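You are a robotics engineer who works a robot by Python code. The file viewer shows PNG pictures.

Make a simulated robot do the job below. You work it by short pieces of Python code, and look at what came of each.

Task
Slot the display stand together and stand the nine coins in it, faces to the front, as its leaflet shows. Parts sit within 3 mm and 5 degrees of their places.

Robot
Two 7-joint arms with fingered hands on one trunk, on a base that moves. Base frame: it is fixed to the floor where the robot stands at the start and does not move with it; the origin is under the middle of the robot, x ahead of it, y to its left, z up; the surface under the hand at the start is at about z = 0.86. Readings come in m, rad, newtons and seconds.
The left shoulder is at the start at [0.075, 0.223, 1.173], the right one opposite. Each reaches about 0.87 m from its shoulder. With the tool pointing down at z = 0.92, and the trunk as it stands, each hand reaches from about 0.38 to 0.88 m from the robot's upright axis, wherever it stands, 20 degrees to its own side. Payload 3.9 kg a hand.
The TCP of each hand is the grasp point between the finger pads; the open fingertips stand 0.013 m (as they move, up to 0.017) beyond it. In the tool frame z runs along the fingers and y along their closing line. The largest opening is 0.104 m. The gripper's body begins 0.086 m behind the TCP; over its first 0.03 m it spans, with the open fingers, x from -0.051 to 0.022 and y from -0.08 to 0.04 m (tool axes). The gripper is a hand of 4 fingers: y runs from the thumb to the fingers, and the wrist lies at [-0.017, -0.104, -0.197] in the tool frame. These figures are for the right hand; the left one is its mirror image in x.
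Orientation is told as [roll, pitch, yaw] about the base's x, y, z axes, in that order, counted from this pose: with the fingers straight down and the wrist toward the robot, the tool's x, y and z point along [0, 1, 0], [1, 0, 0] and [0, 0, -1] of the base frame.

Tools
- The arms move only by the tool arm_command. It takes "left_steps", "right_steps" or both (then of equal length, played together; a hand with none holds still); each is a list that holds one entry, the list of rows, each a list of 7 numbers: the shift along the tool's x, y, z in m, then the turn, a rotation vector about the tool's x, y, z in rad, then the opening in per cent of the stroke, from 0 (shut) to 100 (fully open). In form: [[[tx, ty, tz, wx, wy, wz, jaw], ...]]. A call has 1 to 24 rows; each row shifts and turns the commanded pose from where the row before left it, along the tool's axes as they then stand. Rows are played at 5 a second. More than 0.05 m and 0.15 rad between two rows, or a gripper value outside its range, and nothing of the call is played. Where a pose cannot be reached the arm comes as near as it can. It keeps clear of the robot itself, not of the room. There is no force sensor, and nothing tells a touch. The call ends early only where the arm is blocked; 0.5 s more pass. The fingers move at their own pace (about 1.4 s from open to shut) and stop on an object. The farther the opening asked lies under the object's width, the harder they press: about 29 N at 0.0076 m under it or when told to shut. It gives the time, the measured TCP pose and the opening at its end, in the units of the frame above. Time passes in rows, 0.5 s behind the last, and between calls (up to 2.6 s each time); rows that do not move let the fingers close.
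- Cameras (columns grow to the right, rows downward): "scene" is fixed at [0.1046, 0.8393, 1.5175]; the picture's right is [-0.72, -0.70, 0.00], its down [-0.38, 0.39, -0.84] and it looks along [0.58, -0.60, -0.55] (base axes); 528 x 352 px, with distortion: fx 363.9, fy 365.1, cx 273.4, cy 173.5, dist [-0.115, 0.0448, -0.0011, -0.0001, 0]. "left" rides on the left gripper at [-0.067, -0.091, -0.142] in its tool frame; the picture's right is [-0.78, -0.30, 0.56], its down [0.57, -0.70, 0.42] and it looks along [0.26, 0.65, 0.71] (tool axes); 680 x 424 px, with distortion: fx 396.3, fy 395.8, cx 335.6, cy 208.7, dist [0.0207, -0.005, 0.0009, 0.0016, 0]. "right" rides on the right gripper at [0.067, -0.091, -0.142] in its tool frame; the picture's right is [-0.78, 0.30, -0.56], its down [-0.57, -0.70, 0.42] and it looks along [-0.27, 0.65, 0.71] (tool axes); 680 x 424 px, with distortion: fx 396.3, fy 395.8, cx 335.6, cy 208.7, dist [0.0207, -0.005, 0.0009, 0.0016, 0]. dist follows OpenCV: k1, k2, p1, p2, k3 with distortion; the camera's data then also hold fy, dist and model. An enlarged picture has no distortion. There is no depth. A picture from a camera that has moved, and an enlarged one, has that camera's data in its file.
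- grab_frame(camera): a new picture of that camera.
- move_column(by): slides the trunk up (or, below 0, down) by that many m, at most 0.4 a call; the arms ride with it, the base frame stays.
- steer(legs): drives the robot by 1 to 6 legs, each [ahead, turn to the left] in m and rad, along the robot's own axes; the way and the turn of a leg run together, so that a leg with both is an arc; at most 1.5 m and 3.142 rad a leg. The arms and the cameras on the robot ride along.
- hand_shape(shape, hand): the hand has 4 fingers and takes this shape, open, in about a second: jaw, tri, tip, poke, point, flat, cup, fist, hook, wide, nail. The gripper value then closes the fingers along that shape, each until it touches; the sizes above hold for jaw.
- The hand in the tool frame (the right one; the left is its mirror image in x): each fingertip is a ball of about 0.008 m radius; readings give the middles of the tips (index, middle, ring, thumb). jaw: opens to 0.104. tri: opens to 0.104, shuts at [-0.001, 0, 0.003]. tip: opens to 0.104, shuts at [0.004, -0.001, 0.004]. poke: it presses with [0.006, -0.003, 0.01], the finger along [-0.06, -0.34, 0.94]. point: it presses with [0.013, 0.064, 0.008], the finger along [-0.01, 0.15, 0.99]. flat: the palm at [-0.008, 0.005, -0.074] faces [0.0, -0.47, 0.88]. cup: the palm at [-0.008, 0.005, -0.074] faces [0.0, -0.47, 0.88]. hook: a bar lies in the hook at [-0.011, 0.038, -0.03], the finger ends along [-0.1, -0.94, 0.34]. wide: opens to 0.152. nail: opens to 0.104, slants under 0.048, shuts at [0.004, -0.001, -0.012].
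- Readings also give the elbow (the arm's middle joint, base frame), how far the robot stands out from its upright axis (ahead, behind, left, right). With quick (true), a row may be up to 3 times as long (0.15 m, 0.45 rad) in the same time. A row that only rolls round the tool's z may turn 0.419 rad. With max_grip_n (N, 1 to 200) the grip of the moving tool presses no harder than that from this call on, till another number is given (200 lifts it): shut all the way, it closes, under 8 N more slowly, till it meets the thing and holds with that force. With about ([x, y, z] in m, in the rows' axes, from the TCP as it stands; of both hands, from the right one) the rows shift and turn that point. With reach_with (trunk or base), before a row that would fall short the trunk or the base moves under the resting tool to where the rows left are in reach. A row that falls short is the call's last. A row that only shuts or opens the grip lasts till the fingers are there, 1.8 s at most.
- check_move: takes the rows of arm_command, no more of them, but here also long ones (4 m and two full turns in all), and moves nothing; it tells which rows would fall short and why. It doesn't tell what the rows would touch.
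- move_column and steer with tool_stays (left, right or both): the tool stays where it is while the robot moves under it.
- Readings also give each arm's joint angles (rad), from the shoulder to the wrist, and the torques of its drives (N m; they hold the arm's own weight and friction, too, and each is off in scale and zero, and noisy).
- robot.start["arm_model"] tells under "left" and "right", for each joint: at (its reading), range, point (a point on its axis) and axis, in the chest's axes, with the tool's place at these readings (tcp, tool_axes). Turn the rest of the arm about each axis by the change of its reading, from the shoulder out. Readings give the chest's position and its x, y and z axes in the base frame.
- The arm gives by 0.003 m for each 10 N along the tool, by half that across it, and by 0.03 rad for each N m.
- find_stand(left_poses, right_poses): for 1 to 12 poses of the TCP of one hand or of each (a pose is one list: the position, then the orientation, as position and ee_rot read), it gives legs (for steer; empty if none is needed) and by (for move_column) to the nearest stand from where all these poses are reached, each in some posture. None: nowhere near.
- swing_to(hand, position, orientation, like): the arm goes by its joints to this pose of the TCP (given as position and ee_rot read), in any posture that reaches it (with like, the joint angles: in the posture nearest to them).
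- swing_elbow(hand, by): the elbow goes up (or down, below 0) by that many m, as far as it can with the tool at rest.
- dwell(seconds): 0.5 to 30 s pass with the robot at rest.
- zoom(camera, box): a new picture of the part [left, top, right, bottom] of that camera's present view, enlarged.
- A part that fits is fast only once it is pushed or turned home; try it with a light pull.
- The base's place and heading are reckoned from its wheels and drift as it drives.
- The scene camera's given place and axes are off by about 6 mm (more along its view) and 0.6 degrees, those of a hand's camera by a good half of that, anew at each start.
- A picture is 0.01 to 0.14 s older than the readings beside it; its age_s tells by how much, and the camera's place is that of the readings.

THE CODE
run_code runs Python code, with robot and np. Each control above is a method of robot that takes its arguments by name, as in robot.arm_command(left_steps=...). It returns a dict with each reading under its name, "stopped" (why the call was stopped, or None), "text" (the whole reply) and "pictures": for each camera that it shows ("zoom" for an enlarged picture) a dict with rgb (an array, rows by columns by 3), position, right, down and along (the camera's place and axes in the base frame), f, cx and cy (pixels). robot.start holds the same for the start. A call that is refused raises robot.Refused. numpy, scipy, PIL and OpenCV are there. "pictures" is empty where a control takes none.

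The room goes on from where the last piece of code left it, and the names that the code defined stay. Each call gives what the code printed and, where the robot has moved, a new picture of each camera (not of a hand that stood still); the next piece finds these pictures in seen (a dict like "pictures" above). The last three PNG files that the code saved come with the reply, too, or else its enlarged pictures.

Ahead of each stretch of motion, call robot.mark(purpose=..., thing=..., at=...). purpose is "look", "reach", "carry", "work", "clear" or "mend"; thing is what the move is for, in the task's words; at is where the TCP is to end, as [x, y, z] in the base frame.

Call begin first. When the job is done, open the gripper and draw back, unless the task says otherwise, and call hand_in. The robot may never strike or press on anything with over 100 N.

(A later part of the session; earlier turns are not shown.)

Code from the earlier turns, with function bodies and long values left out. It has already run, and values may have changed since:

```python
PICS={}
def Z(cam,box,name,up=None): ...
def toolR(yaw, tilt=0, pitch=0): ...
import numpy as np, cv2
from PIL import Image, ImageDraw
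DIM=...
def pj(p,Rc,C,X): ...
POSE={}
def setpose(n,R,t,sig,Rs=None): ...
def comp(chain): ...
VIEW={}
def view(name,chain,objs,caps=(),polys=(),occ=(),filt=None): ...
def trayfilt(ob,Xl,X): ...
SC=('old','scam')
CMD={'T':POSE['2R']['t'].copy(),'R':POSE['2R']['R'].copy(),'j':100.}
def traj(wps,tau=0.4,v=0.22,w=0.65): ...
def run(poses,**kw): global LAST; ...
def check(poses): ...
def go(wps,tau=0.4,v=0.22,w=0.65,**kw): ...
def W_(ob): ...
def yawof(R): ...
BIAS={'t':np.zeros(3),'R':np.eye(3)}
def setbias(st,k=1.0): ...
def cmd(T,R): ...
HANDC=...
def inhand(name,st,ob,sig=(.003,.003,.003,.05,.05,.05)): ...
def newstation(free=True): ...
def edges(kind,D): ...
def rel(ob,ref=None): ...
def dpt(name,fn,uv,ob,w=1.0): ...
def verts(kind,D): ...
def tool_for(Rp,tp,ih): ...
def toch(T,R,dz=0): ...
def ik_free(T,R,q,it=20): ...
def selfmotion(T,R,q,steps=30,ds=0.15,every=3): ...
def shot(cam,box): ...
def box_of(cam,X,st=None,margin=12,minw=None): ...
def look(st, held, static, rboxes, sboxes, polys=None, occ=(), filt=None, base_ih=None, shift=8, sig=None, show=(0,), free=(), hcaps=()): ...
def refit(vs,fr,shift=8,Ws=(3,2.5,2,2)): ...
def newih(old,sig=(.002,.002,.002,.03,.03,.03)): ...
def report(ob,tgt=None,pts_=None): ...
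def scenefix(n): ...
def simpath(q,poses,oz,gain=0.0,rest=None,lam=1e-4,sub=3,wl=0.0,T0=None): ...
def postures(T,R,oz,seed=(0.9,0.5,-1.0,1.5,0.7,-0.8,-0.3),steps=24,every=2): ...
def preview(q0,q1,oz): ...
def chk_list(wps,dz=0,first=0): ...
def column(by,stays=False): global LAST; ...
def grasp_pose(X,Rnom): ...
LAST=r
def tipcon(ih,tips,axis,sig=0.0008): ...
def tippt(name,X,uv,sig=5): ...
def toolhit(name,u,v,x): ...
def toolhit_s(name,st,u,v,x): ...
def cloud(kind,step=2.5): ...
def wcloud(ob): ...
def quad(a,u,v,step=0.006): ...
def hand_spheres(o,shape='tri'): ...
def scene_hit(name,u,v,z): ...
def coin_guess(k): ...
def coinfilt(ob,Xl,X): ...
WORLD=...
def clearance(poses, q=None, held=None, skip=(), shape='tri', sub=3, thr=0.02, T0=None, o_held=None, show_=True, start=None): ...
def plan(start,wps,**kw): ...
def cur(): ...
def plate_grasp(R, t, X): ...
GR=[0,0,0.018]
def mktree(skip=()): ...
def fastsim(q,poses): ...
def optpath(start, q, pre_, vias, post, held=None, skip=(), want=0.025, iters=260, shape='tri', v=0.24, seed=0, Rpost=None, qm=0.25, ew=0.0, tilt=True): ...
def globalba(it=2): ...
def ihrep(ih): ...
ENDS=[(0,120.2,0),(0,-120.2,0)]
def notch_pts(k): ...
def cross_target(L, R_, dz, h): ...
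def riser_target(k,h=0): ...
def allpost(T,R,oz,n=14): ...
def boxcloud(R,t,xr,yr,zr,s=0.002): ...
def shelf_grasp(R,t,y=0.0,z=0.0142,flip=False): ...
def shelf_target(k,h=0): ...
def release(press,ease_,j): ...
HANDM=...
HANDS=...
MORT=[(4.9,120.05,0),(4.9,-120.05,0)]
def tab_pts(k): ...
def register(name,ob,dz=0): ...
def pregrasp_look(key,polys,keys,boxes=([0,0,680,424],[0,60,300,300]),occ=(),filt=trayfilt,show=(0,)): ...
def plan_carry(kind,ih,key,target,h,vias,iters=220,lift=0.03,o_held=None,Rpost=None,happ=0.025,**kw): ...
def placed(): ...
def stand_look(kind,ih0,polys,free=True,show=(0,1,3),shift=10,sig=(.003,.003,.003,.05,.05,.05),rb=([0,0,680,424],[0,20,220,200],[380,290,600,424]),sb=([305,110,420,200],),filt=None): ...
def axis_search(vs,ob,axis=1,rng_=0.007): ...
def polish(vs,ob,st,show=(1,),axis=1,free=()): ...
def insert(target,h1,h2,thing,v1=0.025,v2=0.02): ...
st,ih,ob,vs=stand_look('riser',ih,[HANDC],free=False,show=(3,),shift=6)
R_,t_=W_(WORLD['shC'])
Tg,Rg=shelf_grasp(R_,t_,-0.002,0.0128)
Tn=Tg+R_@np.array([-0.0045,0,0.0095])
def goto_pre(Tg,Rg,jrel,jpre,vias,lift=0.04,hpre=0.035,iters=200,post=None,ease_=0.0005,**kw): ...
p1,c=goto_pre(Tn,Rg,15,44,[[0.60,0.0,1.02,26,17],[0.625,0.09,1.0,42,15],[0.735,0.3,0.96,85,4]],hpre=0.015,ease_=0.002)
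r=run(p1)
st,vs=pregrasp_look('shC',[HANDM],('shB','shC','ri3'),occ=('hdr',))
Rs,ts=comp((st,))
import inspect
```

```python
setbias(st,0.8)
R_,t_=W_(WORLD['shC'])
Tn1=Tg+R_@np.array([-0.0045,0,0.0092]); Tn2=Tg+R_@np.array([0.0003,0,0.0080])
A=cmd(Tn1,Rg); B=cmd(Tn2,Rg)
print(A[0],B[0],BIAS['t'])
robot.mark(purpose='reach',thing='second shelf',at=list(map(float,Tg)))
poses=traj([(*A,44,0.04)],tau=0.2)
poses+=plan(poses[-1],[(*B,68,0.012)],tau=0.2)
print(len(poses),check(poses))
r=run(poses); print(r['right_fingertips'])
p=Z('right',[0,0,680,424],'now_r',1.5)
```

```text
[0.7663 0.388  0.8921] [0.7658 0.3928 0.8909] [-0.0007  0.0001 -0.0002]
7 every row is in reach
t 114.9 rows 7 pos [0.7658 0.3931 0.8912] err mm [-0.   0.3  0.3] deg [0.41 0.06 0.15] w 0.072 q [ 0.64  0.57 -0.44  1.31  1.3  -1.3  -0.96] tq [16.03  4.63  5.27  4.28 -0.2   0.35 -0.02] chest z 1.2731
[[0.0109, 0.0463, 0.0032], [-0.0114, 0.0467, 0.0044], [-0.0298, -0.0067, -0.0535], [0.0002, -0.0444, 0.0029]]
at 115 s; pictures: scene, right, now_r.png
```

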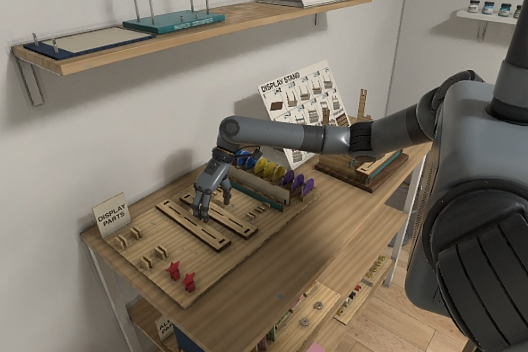

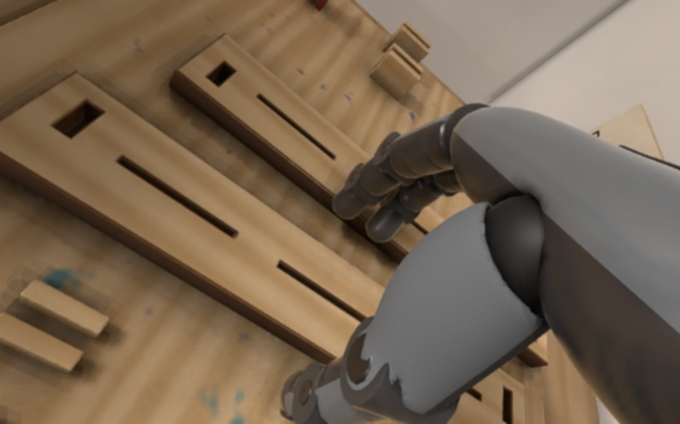

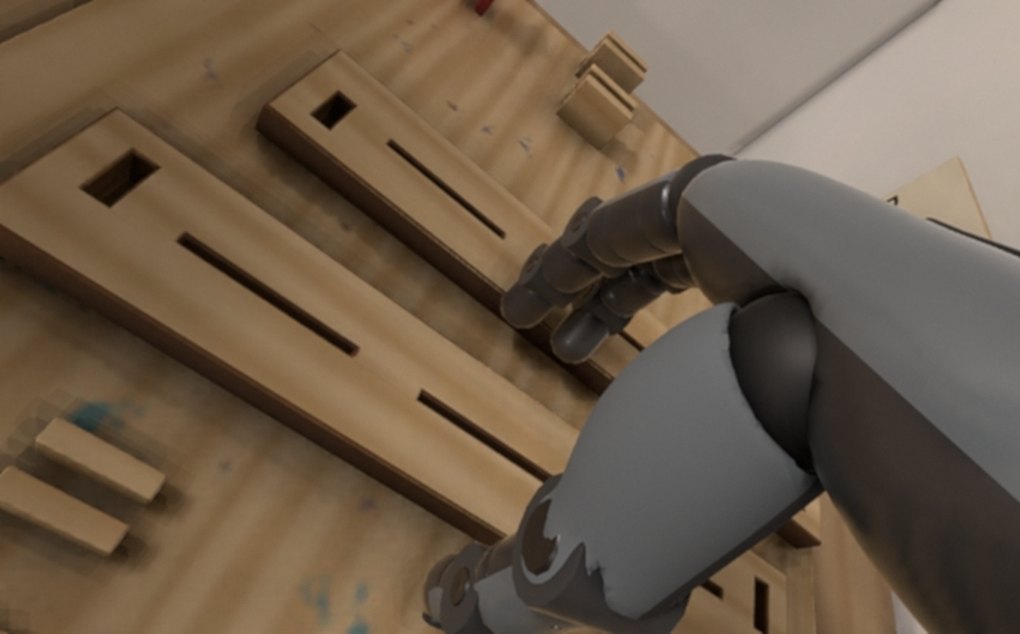

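```python
print(WORLD['shB'],WORLD['shC'],HANDM)
print(POSE['shB']['t'],POSE['shB']['sig'],POSE['shC']['t'],POSE['shC']['sig'])
RB,tB=W_(WORLD['shB']); RC,tC=W_(WORLD['shC'])
setpose('shB2',RB,tB+RC@np.array([0.019,0,0]),[.005,.005,.0003,.002,.002,.05])
setpose('shC2',RC,tC,[.001,.001,.0003,.002,.002,.01])
WORLD['shB']=('shelf',('shB2',)); WORLD['shC']=('shelf',('shC2',))
HANDW=[(325,195),(345,160),(385,125),(440,110),(480,95),(560,115),(680,160),(680,424),(275,424),(275,375),(340,335),(375,295),(400,255),(365,240),(335,222)]
st=newstation()
vs=look(st,None,[WORLD['shB'],WORLD['shC']],[[0,0,680,424],[0,20,340,300]],[[170,160,290,250]],polys=[HANDW],free=['shB2','shC2'],show=(0,2),shift=10,filt=trayfilt)
RB,tB=W_(WORLD['shB']); RC,tC=W_(WORLD['shC']); Rs,ts=comp((st,))
print('B in C',RC.T@(tB-tC)*1000,yawof(RB),yawof(RC),'tcp in C',RC.T@(ts-tC)*1000,'bias',(ts-CMD['T'])*1000)
```

```text
('shelf', ('old', 'tray', 'shB')) ('shelf', ('old', 'tray', 'shC')) [[318. 215.]
 [340. 180.]
 [372. 150.]
 [443. 108.]
 [470.  98.]
 [560. 113.]
 [690. 158.]
 [690. 430.]
 [300. 430.]
 [285. 385.]
 [290. 355.]
 [325. 335.]
 [355. 305.]
 [372. 270.]
 [350. 262.]
 [325. 243.]]
[0.781  0.4425 0.8739] [0.01   0.01   0.0001 0.0005 0.0005 0.03  ] [0.7627 0.3868 0.8739] [0.01   0.01   0.0001 0.0005 0.0005 0.03  ]
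{'v91': (231, 0.25), 'v92': (318, 0.3), 'v93': (240, 0.19)}
B in C [ 74.0498 -23.5823   0.0818] -86.65926015437819 95.45986261140501 tcp in C [ 0.6668 -1.8787 21.3178] bias [-0.5133  0.0327  0.2546]
at 115 s; pictures: o0.png, o1.png
```

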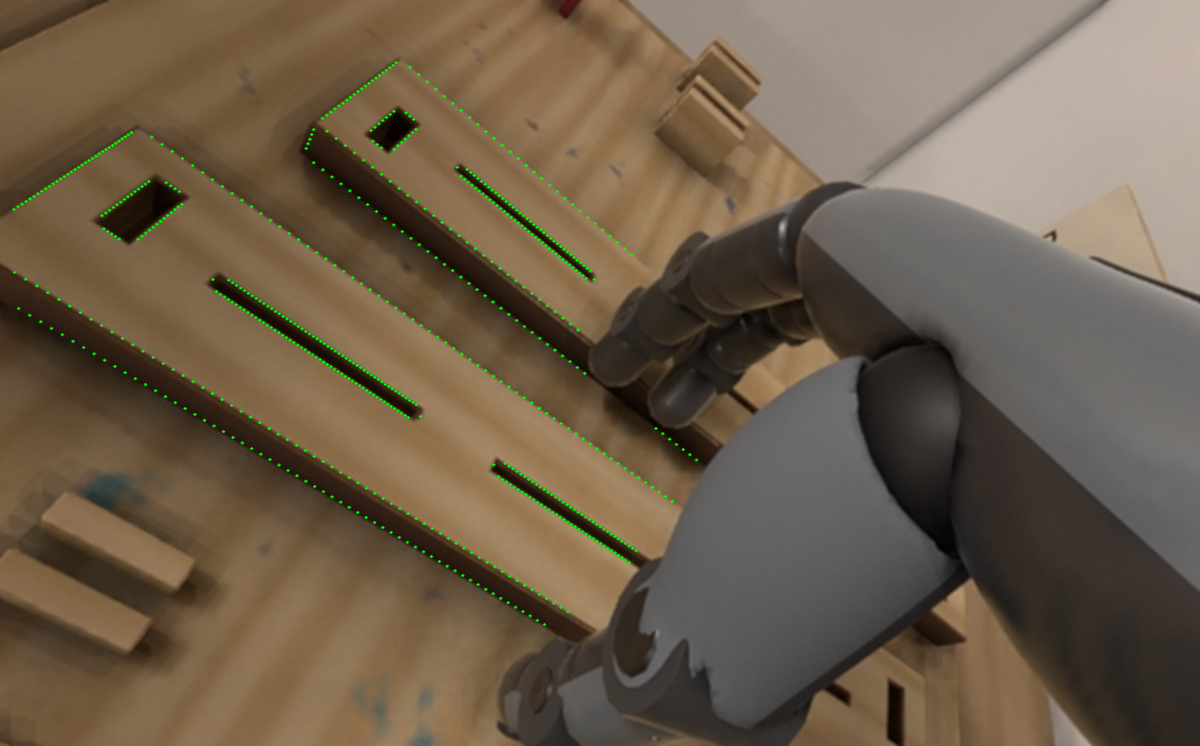

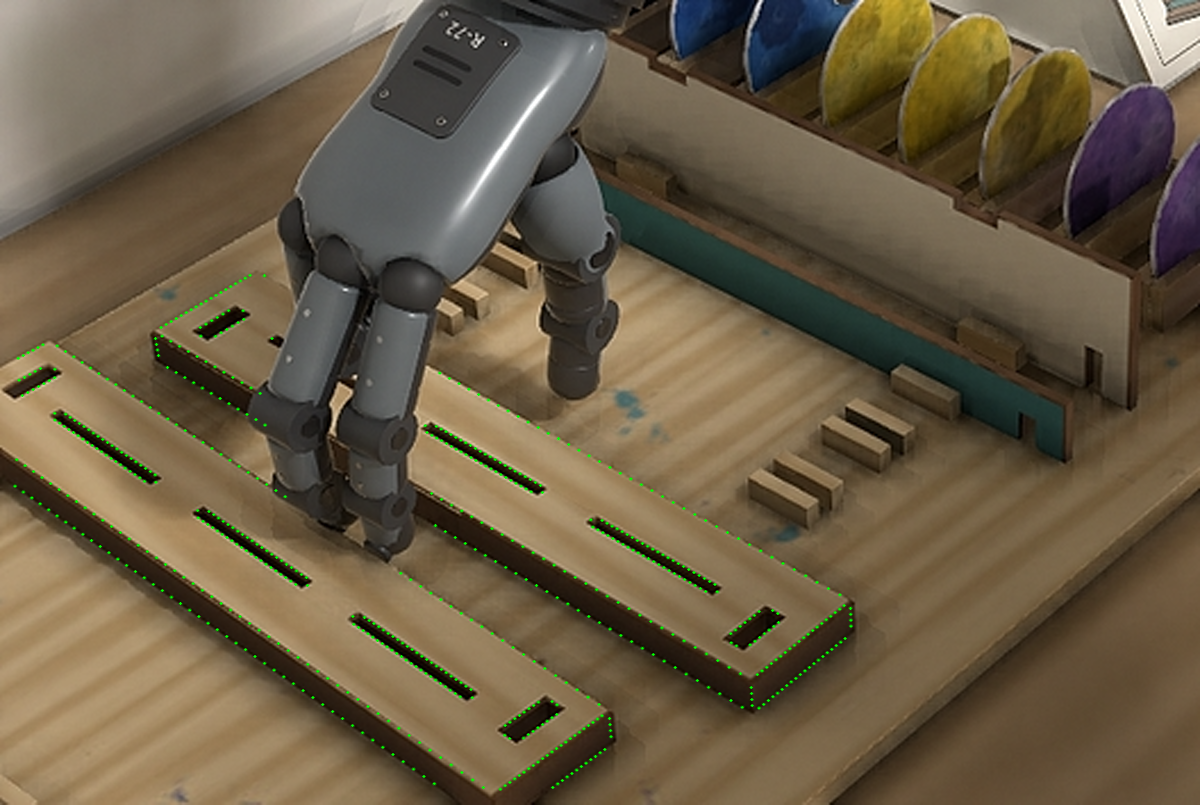

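```python
setbias(st,0.8)
Tg,Rg=cmd(*shelf_grasp(RC,tC,-0.002,0.0128,False))
robot.mark(purpose='reach',thing='second shelf',at=list(map(float,Tg)))
Tm=CMD['T']*0.8+Tg*0.2
poses=traj([(Tm,Rg,58,0.04),(Tg,Rg,54,0.04)],tau=0.2); poses.append((Tg,Rg,0.0))
clearance(poses[:-1],thr=0.008); print(check(poses))
r=run(poses); print(r['right_fingertips'])
st=newstation(); inhand('ihS2',st,WORLD['shC']); ob=('shelf',(st,'ihS2'))
vs=look(st,ob,[WORLD['shB']],[[0,0,680,424],[0,20,340,300]],[[170,160,290,250]],polys=[HANDS],show=(0,),filt=trayfilt)
ihrep('ihS2')
```

```text
rows 3 close: {'index-tray': (np.float64(0.7), 2), 'middle-tray': (np.float64(0.9), 2), 'thumb-tray': (np.float64(2.0), 2), 'middle-shB': (np.float64(2.1), 0), 'index-shB': (np.float64(2.9), 0)}
 margins [1.79 0.97 2.12 1.2  1.57 0.71 2.04] end q [ 0.64  0.57 -0.45  1.3   1.29 -1.29 -0.97] elbow [0.49 0.11 1.09]
every row is in reach
t 117.4 rows 4 pos [0.7667 0.3922 0.8824] err mm [ 0.9 -0.4 -0. ] deg [-0.38  0.17  0.24] w 0.0369 q [ 0.64  0.56 -0.45  1.29  1.28 -1.29 -0.97] tq [17.23  5.77  5.7   4.77 -0.35  0.34  0.03] chest z 1.2731
[[0.0097, 0.0266, 0.0034], [-0.011, 0.0261, 0.0028], [-0.0309, -0.0075, -0.0592], [0.0003, -0.0297, 0.0027]]
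{'v94': (255, 0.29), 'v95': (320, 0.29), 'v96': (241, 0.2)}
tcp in part [ 1.15 -1.81 12.08] part in tool [-0.15 -0.24  0.55]
at 117 s; pictures: scene, right, o0.png
```

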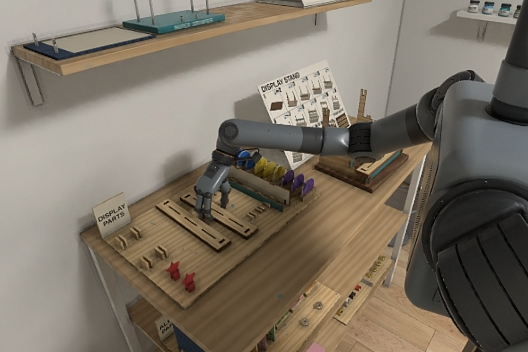

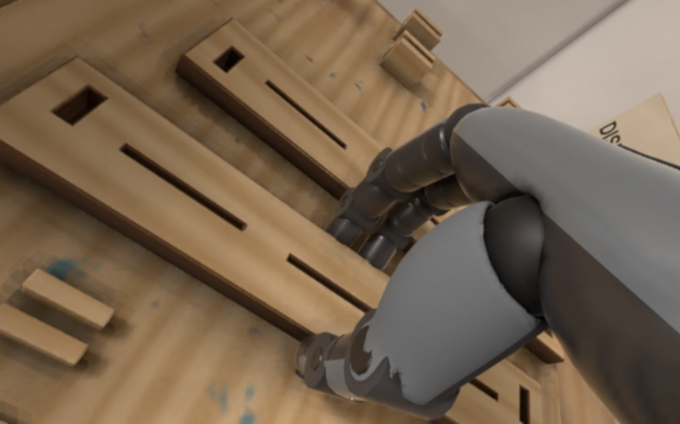

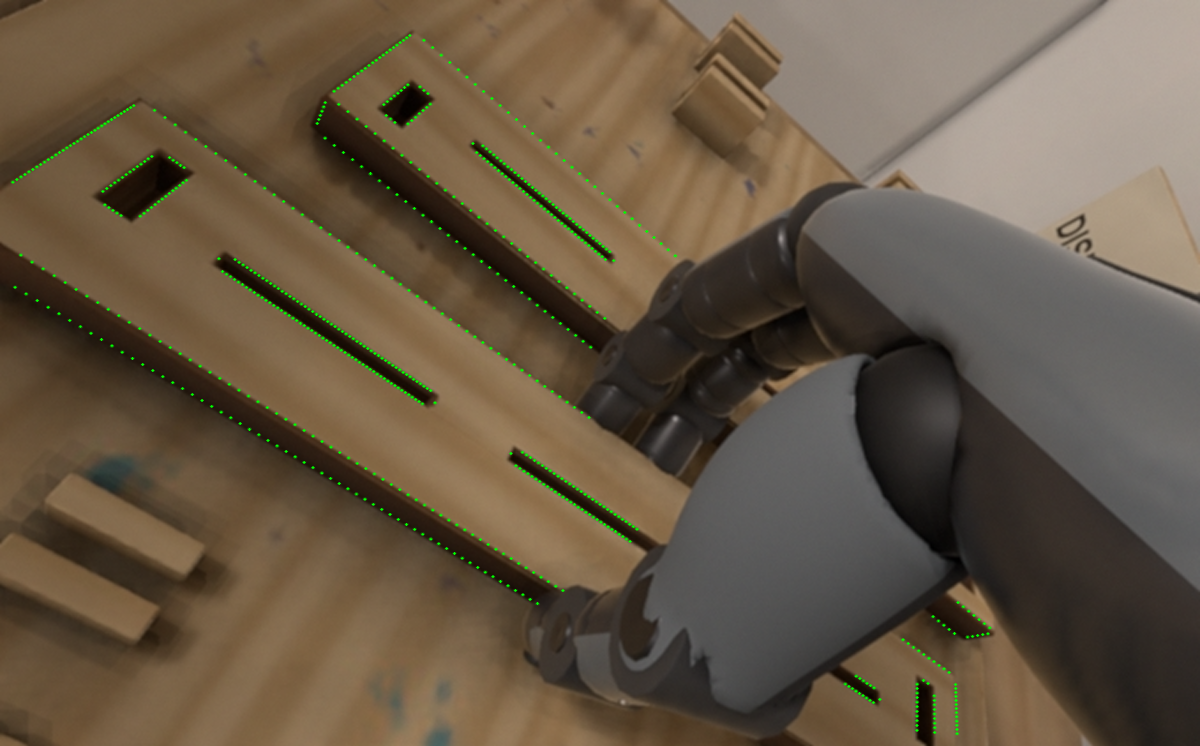

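```python
BIAS['t']*=0;BIAS['R']=np.eye(3)
p3,Th=plan_carry('shelf','ihS2','shC',lambda h:shelf_target(1,h),0.02,[[0.745,0.385,0.975,75,11],[0.643,0.13,1.105,24,27],[0.635,-0.019,1.07,0,25]],o_held=0.044,iters=260)
print(Th,len(p3))
```

```text
cost 4.48 t 38.3 [[0.741, 0.354, 0.966, 76.07, 8.635], [0.625, 0.082, 1.109, 16.918, 36.004], [0.63, 0.0, 1.064, 8.906, 23.747]]
 rows 23 close: {'HELD-tray': (np.float64(1.3), 0), 'index-tray': (np.float64(1.9), 0), 'middle-tray': (np.float64(2.1), 0), 'thumb-tray': (np.float64(3.1), 0), 'middle-shB': (np.float64(9.9), 0), 'HELD-sR': (np.float64(10.4), 22), 'HELD-sL': (np.float64(10.9), 22), 'middle-sL': (np.float64(11.0), 17), 'index-shB': (np.float64(13.3), 0), 'index-sL': (np.float64(20.2), 17), 'HELD-Pri2': (np.float64(21.9), 22)}
 margins [0.56 0.98 1.7  0.27 1.32 0.5  2.04] end q [-0.59  0.67  0.8   2.01  1.02 -1.24 -0.12] elbow [ 0.19 -0.07  1.09]
every row is in reach
[ 0.6227 -0.149   0.9765] 23
at 117 s; pictures: scene
```

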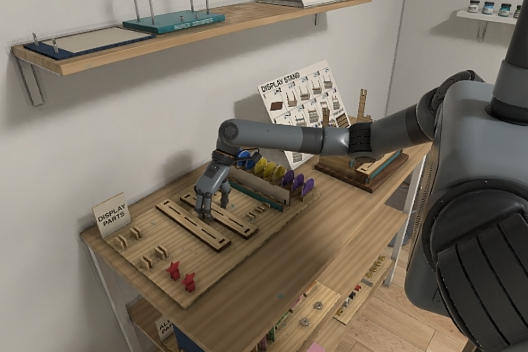

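```python
_hs=hand_spheres
OMIN=[0.0]
def hand_spheres(o,shape='tri'): return _hs(max(o,OMIN[0]),shape)
OMIN[0]=0.044
p3,Th=plan_carry('shelf','ihS2','shC',lambda h:shelf_target(1,h),0.02,[[0.741,0.354,0.968,76,8.6],[0.615,0.082,1.109,17,34],[0.61,-0.02,1.064,6,24]],o_held=0.044,iters=260)
print(Th,len(p3))
```

```text
cost 4.46 t 36.8 [[0.735, 0.331, 0.982, 68.038, 11.725], [0.629, 0.082, 1.098, 10.517, 33.732], [0.61, -0.023, 1.06, 8.665, 23.306]]
 rows 23 close: {'HELD-tray': (np.float64(1.4), 0), 'index-tray': (np.float64(2.0), 0), 'middle-tray': (np.float64(2.2), 0), 'thumb-tray': (np.float64(3.2), 0), 'middle-shB': (np.float64(10.0), 0), 'HELD-sR': (np.float64(10.4), 22), 'HELD-sL': (np.float64(10.9), 22), 'index-shB': (np.float64(13.4), 0), 'HELD-Pri2': (np.float64(21.9), 22)}
 margins [0.57 0.98 1.65 0.21 1.44 0.52 2.04] end q [-0.58  0.66  0.81  2.01  1.01 -1.25 -0.13] elbow [ 0.2  -0.07  1.09]
every row is in reach
[ 0.6227 -0.149   0.9765] 23
at 117 s; pictures: scene
```

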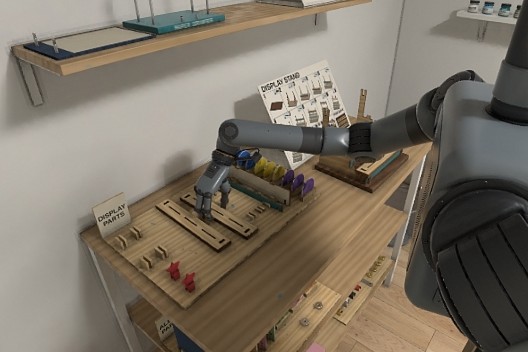

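```python
robot.mark(purpose='carry',thing='second shelf',at=list(map(float,Th)))
del WORLD['shC']
r=run(p3); OMIN[0]=0
st,ih,ob,vs=stand_look('shelf','ihS2',[HANDS])
report(ob,pts_=MORT); print(np.array(tab_pts(1))*1000)
```

```text
t 122.5 rows 23 pos [ 0.621  -0.1492  0.9761] err mm [-1.7 -0.2 -0.4] deg [ 0.06 -0.26 -0.12] w 0.0349 q [-0.57  0.65  0.81  2.01  1.01 -1.25 -0.13] tq [-0.03 10.65  7.61  4.73 -0.8   0.81  0.12] chest z 1.2719
{'v98': (344, 0.39), 'v99': (288, 0.37), 'v100': (73, 0.78), 'v101': (468, 0.4)}
tcp in part [ 1.57 -1.95 12.31] part in tool [0.07 0.1  1.62]
bias [-1.9  0.3 -0.5] [ 0.08 -0.28 -0.09]
in base [-6.91  0.63 83.24] [ 0.41 -0.05 -1.18]
[[   0.46  120.55   84.1 ]
 [  -4.49 -119.49   82.39]]
[[    243.4007  119847.9728   62197.4536]
 [    136.4602 -119993.1406   62662.3009]]
at 122 s; pictures: scene, right, o0.png, o1.png, o2.png
```

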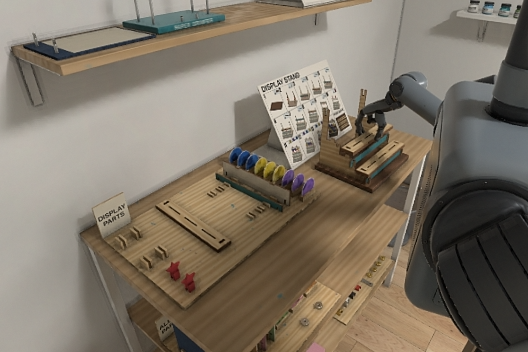

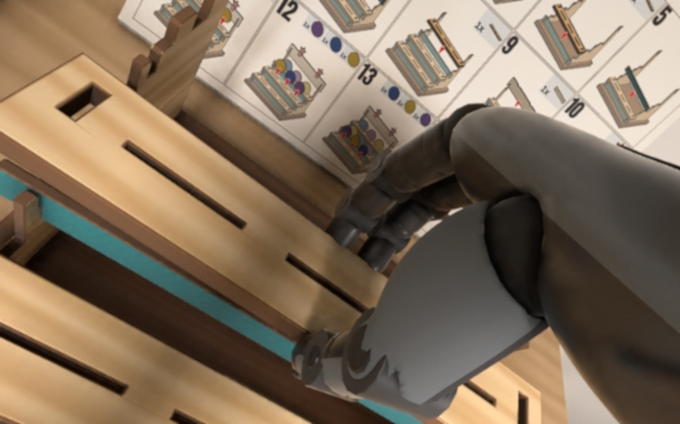

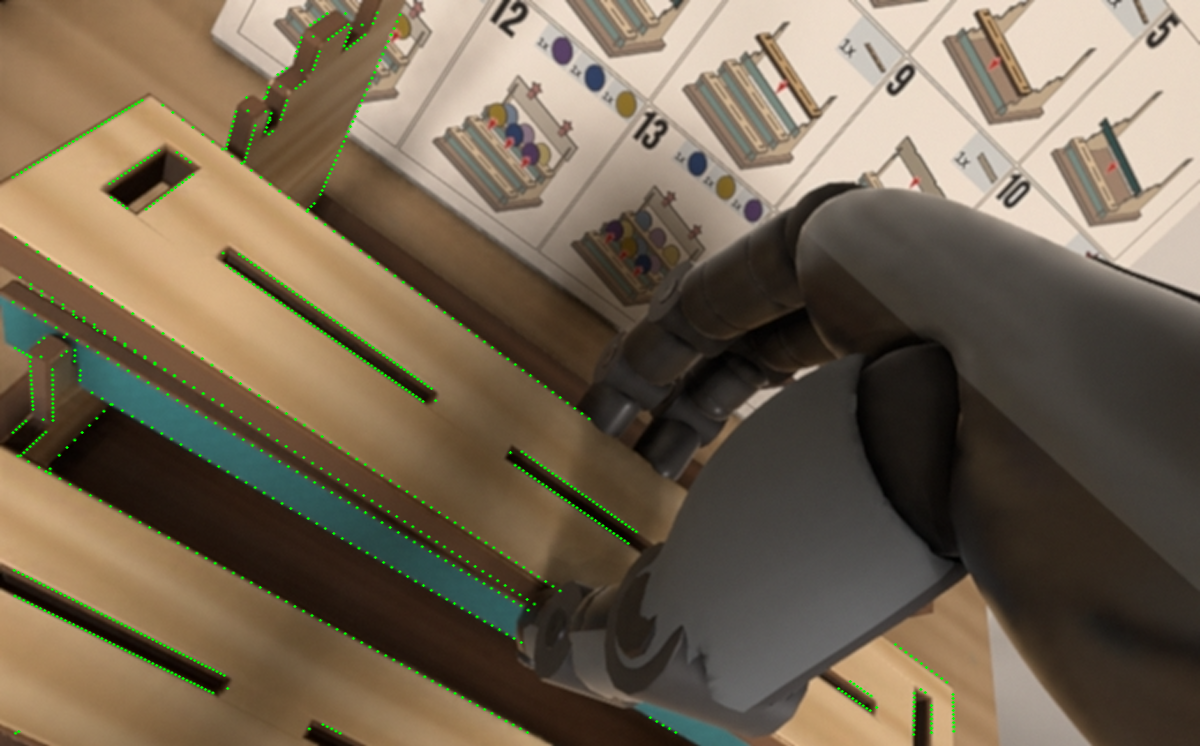

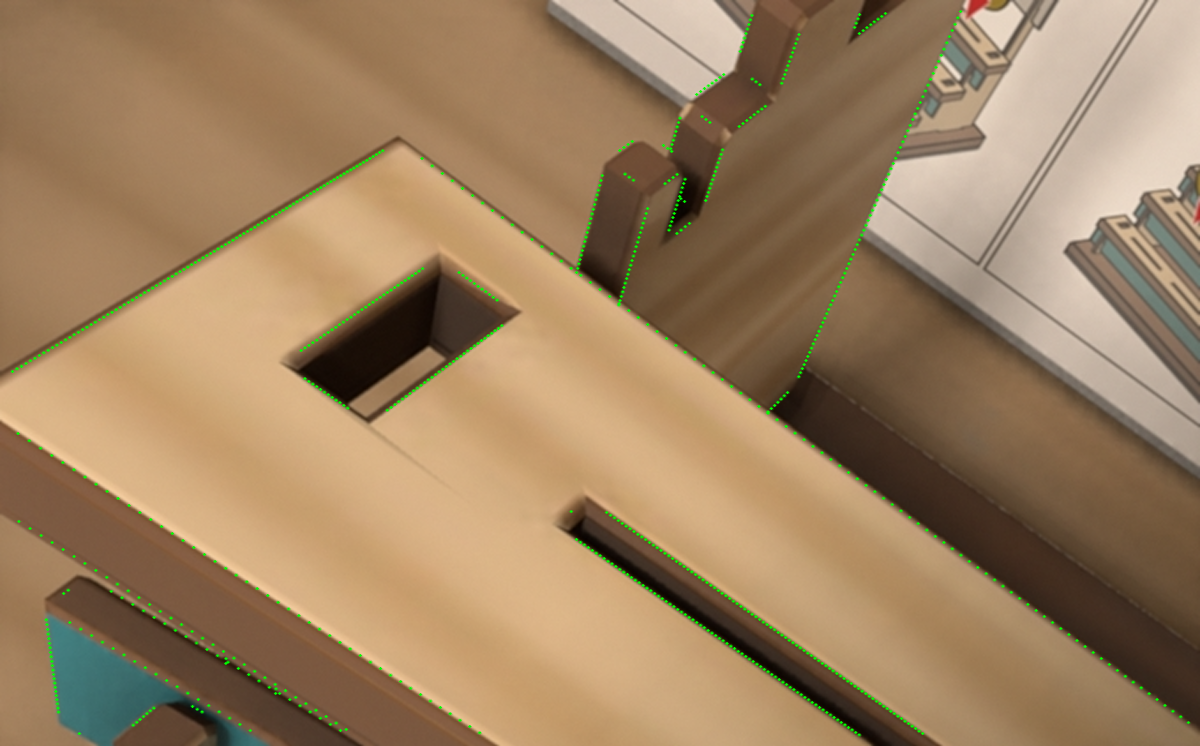

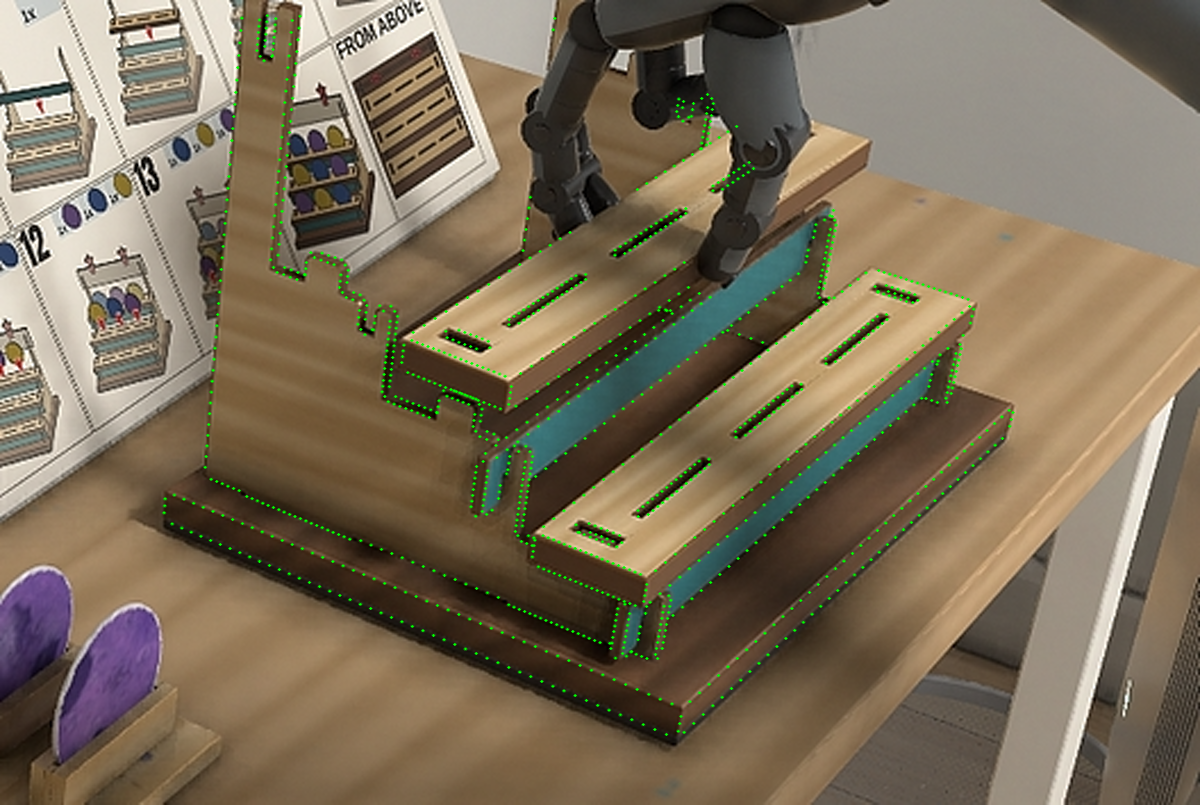

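```python
r=insert(lambda h:shelf_target(1,h),0.0135,-0.0012,'second shelf')
st,ih,ob,vs=stand_look('shelf',ih,[HANDS],free=False,show=(0,3))
report(ob,pts_=MORT); print(np.array(tab_pts(1)))
```

```text
t 124.3 rows 7 pos [ 0.6244 -0.1494  0.957 ] err mm [-0.6  0.   2.5] deg [ 0.04  0.07 -0.36] w 0.0344 q [-0.56  0.64  0.77  1.98  0.99 -1.22 -0.17] tq [ 0.13 10.47  7.07  4.73 -0.63  1.02  0.01] chest z 1.2719
{'v103': (341, 0.42), 'v104': (301, 0.47), 'v105': (119, 0.45), 'v106': (421, 0.42)}
tcp in part [ 1.81 -1.71 12.4 ] part in tool [-0.01  0.23  1.28]
bias [-1.4  0.2  1.3] [ 0.1   0.16 -0.18]
in base [-4.55 -0.46 62.94] [0.18 0.36 0.22]
[[  -0.11  119.61   63.28]
 [   0.81 -120.49   62.53]]
[[   0.2434  119.848    62.1975]
 [   0.1365 -119.9931   62.6623]]
at 124 s; pictures: scene, right, o0.png, o1.png
```

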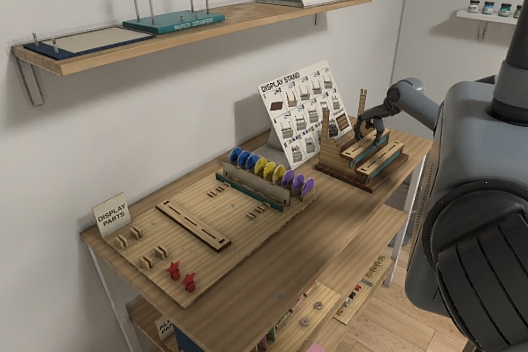

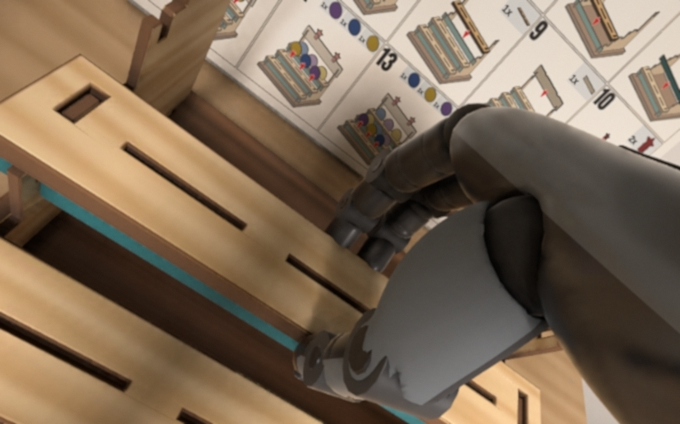

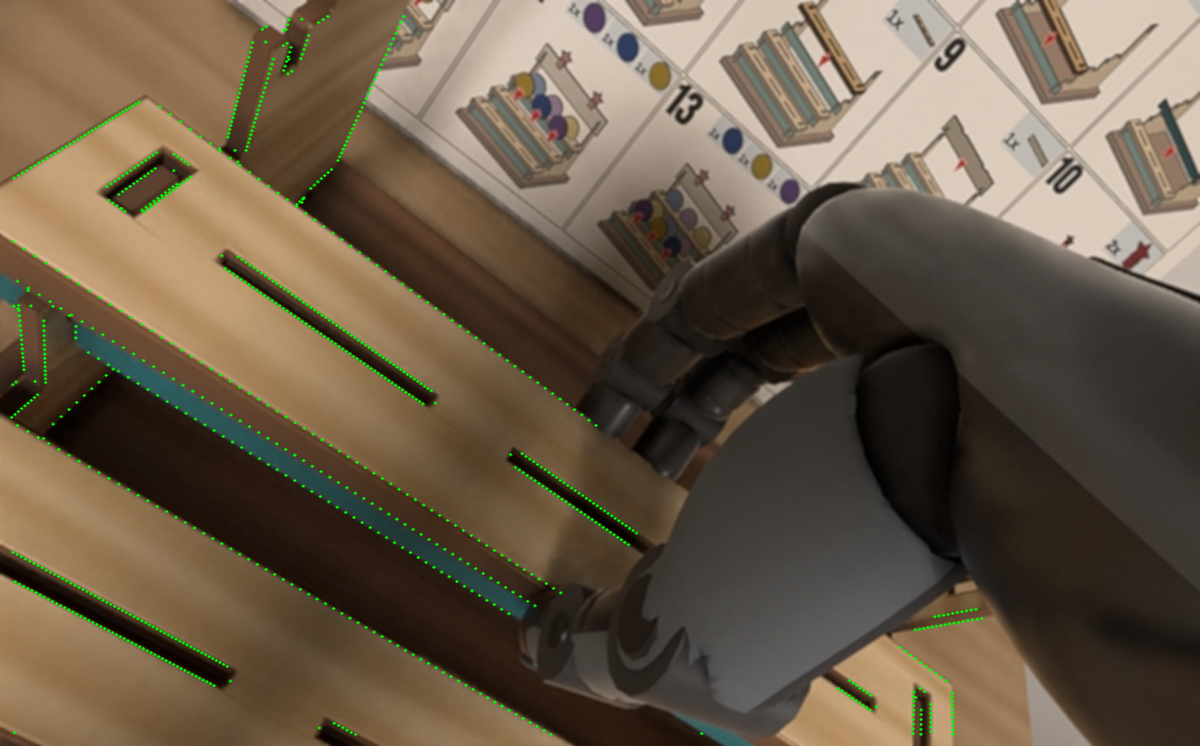

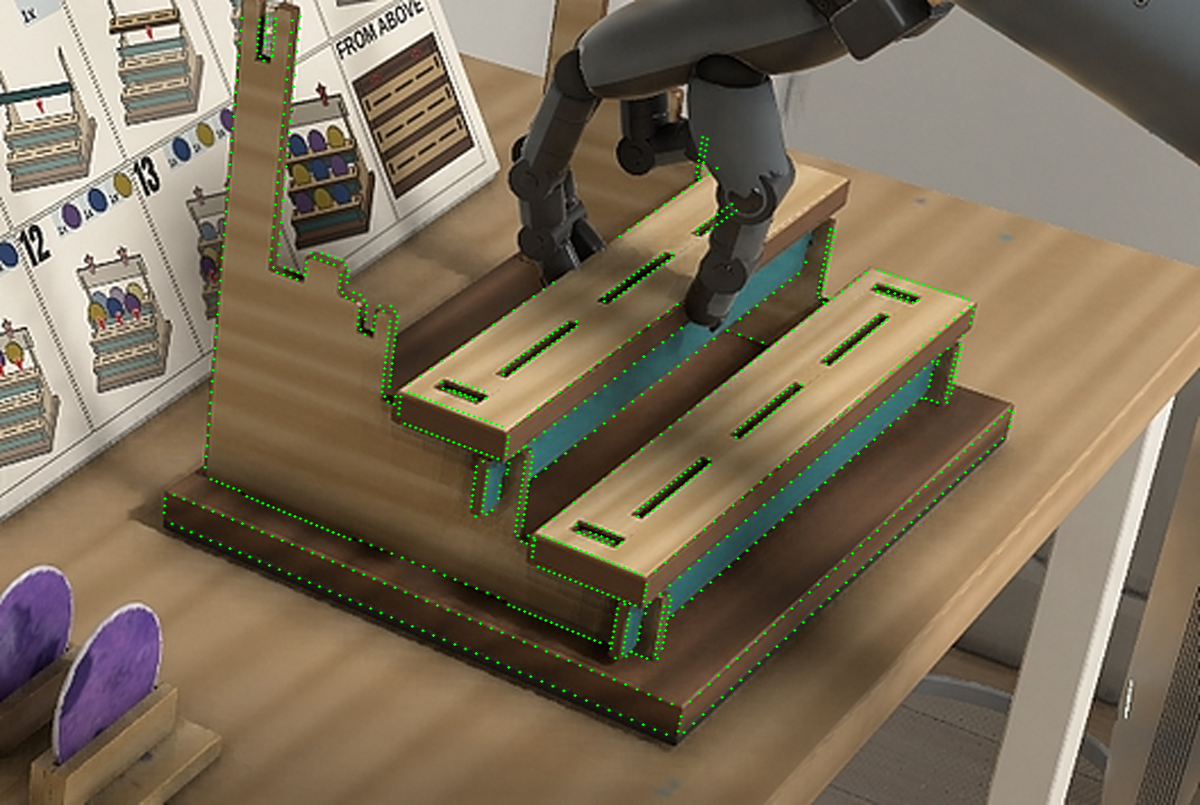

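```python
register('sh2',ob); BIAS['t']*=0;BIAS['R']=np.eye(3)
R_,t_=W_(WORLD['ri3']); Rh_,th_=W_(WORLD['hdr']); print('hdr in ri3',R_.T@(th_-t_)*1000,yawof(R_),yawof(Rh_),t_,th_,GR)
for k in range(9): print(k,(Rh_.T@(W_(WORLD[f'c{k}'])[1]-th_)*1000).round(1),end='; ')
Tg,Rg=plate_grasp(R_,t_,GR)
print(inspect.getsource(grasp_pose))
for j in (0,8,12): clearance([(Tg,Rg,j)],start=(Tg+[0,0,0.05],Rg,j),thr=0.02,sub=10)
```

```text
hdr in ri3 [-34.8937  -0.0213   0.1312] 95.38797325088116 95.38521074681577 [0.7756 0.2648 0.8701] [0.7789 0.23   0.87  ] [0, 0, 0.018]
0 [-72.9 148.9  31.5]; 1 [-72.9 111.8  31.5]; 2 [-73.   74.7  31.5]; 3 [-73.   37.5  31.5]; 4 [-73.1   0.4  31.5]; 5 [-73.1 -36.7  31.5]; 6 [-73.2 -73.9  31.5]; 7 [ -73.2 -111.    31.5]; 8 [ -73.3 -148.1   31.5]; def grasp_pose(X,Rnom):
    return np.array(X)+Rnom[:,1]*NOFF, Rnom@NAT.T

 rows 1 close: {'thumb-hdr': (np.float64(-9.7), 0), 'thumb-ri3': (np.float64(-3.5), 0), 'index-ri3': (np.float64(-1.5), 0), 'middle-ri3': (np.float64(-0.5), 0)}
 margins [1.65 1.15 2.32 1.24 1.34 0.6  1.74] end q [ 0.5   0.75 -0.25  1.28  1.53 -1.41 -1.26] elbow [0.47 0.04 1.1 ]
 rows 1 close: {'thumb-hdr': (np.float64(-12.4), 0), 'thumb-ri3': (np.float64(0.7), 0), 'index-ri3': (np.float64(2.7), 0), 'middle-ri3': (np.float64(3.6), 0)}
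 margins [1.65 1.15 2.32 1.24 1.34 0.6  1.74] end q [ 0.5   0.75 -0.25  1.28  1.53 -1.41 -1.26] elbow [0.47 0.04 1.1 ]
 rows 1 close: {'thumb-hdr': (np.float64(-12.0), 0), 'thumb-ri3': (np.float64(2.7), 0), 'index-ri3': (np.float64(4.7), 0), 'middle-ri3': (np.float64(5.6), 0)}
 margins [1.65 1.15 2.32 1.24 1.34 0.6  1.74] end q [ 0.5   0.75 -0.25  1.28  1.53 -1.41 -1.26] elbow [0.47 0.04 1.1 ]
at 124 s; pictures: none, as the robot has not moved
```

```python
def handover(name,st_,o,out,shape='tri'):
    p=PICS[name]; Rc,C=comp(VIEW[name]['chain']); Rs,ts=comp((st_,)); S,N=_hs(o,shape); X=S[:,:3]@Rs.T+ts
    uv=pj(p,Rc,C,X); im=p['rgb'].copy(); k=1200/im.shape[1]; im=cv2.resize(im,None,fx=k,fy=k,interpolation=cv2.INTER_CUBIC)
    for (u,v),x,r,n in zip(uv,X,S[:,3],N):
        if n in('index','middle','thumb','ring'):
            cv2.circle(im,(int(u*k),int(v*k)),int(p['f']*r/np.linalg.norm(x-C)*k),{'index':(0,255,0),'middle':(255,255,0),'thumb':(255,0,0),'ring':(0,255,255)}[n],1)
    Image.fromarray(im).save(out+'.png')
n=shot('scene',[345,95,405,150]); view(n,SC,[]); handover(n,st,0.0395,'o0')
sc=[(k,v['objs'][0]) for k,v in VIEW.items() if v['pic']['cam']=='scene' and v['objs'] and len(v['objs'][0][1])==2 and v['objs'][0][0]=='riser']
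print(sc)
for ph in (0,8,12,16,20):
  for z in (0.018,0.021):
    Tq=t_+R_@np.array([0,0,z]); Rq=toolR(yawof(R_),0,ph); print('pitch',ph,'z',z)
    clearance([(Tq,Rq,10)],start=(Tq-Rq[:,2]*0.04,Rq,10),thr=0.012,sub=10,skip=('tray',))
```

```text
[('v46', ('riser', ('13R', 'ihr1'))), ('v51', ('riser', ('14R', 'ih47'))), ('v56', ('riser', ('15R', 'ih52'))), ('v78', ('riser', ('21R', 'ihr2'))), ('v83', ('riser', ('22R', 'ih79'))), ('v88', ('riser', ('23R', 'ih84')))]
pitch 0 z 0.018
 rows 1 close: {'thumb-hdr': (np.float64(-10.0), 0), 'thumb-ri3': (np.float64(2.9), 0), 'index-ri3': (np.float64(2.9), 0), 'middle-ri3': (np.float64(2.9), 0)}
 margins [1.65 1.17 2.26 1.16 1.43 0.63 1.88] end q [ 0.49  0.77 -0.3   1.35  1.43 -1.38 -1.13] elbow [0.47 0.04 1.1 ]
pitch 0 z 0.021
 rows 1 close: {'thumb-hdr': (np.float64(-7.6), 0), 'index-ri3': (np.float64(2.9), 0), 'thumb-ri3': (np.float64(2.9), 0), 'middle-ri3': (np.float64(2.9), 0)}
 margins [1.65 1.18 2.26 1.15 1.43 0.63 1.88] end q [ 0.49  0.77 -0.3   1.36  1.44 -1.38 -1.12] elbow [0.47 0.04 1.1 ]
pitch 8 z 0.018
 rows 1 close: {'thumb-hdr': (np.float64(-3.4), 0), 'index-ri3': (np.float64(2.2), 0), 'middle-ri3': (np.float64(2.2), 0), 'thumb-ri3': (np.float64(2.3), 0)}
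 margins [1.69 1.19 2.16 1.12 1.52 0.62 1.98] end q [ 0.54  0.79 -0.4   1.39  1.34 -1.39 -1.03] elbow [0.48 0.04 1.11]
pitch 8 z 0.021
 rows 1 close: {'thumb-hdr': (np.float64(-2.9), 0), 'index-ri3': (np.float64(2.2), 0), 'middle-ri3': (np.float64(2.2), 0), 'thumb-ri3': (np.float64(2.7), 0)}
 margins [1.69 1.2  2.17 1.12 1.52 0.62 1.98] end q [ 0.54  0.79 -0.4   1.4   1.34 -1.39 -1.02] elbow [0.48 0.04 1.11]
pitch 12 z 0.018
 rows 1 close: {'thumb-hdr': (np.float64(-0.7), 0), 'index-ri3': (np.float64(1.8), 0), 'middle-ri3': (np.float64(1.9), 0), 'thumb-ri3': (np.float64(2.0), 0)}
 margins [1.71 1.2  2.11 1.11 1.57 0.61 2.02] end q [ 0.56  0.79 -0.45  1.4   1.29 -1.4  -0.98] elbow [0.48 0.04 1.11]
pitch 12 z 0.021
 rows 1 close: {'thumb-hdr': (np.float64(-0.1), 0), 'index-ri3': (np.float64(1.8), 0), 'middle-ri3': (np.float64(1.8), 0), 'thumb-ri3': (np.float64(2.6), 0)}
 margins [1.71 1.2  2.12 1.11 1.57 0.6  2.03] end q [ 0.56  0.8  -0.45  1.41  1.3  -1.4  -0.97] elbow [0.48 0.04 1.12]
pitch 16 z 0.018
 rows 1 close: {'index-ri3': (np.float64(1.2), 0), 'middle-ri3': (np.float64(1.3), 0), 'thumb-ri3': (np.float64(1.8), 0), 'thumb-hdr': (np.float64(2.0), 0)}
 margins [1.74 1.2  2.06 1.11 1.61 0.59 2.07] end q [ 0.59  0.8  -0.5   1.41  1.25 -1.41 -0.93] elbow [0.49 0.05 1.12]
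pitch 16 z 0.021
 rows 1 close: {'index-ri3': (np.float64(1.3), 0), 'middle-ri3': (np.float64(1.4), 0), 'thumb-ri3': (np.float64(2.5), 0), 'thumb-hdr': (np.float64(2.7), 0)}
 margins [1.74 1.2  2.07 1.1  1.61 0.59 2.07] end q [ 0.59  0.8  -0.5   1.41  1.25 -1.42 -0.93] elbow [0.49 0.05 1.12]
pitch 20 z 0.018
 rows 1 close: {'index-ri3': (np.float64(0.7), 0), 'middle-ri3': (np.float64(0.8), 0), 'thumb-ri3': (np.float64(1.6), 0), 'thumb-hdr': (np.float64(4.8), 0)}
 margins [1.77 1.2  2.01 1.11 1.66 0.58 2.11] end q [ 0.62  0.8  -0.55  1.41  1.2  -1.43 -0.89] elbow [0.49 0.05 1.12]
pitch 20 z 0.021
 rows 1 close: {'index-ri3': (np.float64(0.7), 0), 'middle-ri3': (np.float64(0.8), 0), 'thumb-ri3': (np.float64(2.5), 0), 'thumb-hdr': (np.float64(5.6), 0)}
 margins [1.77 1.2  2.01 1.1  1.65 0.57 2.12] end q [ 0.62  0.8  -0.55  1.41  1.21 -1.44 -0.89] elbow [0.49 0.05 1.12]
at 124 s; pictures: o0.png
```

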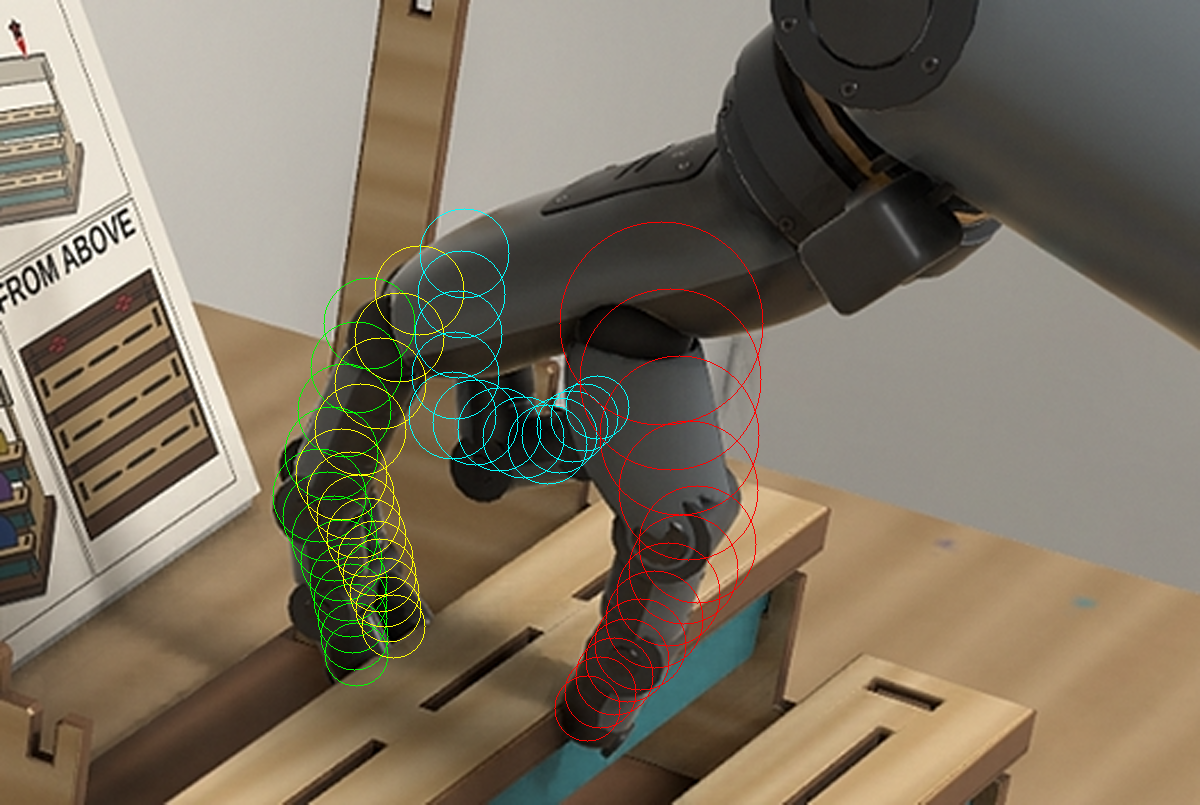

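```python
handover('v88','23R',0.004,'o0'); handover('v78','21R',0.004,'o1')
a=Image.open('o0.png'); print(a.size)
```

```text
(1200, 805)
at 124 s; pictures: o0.png, o1.png
```

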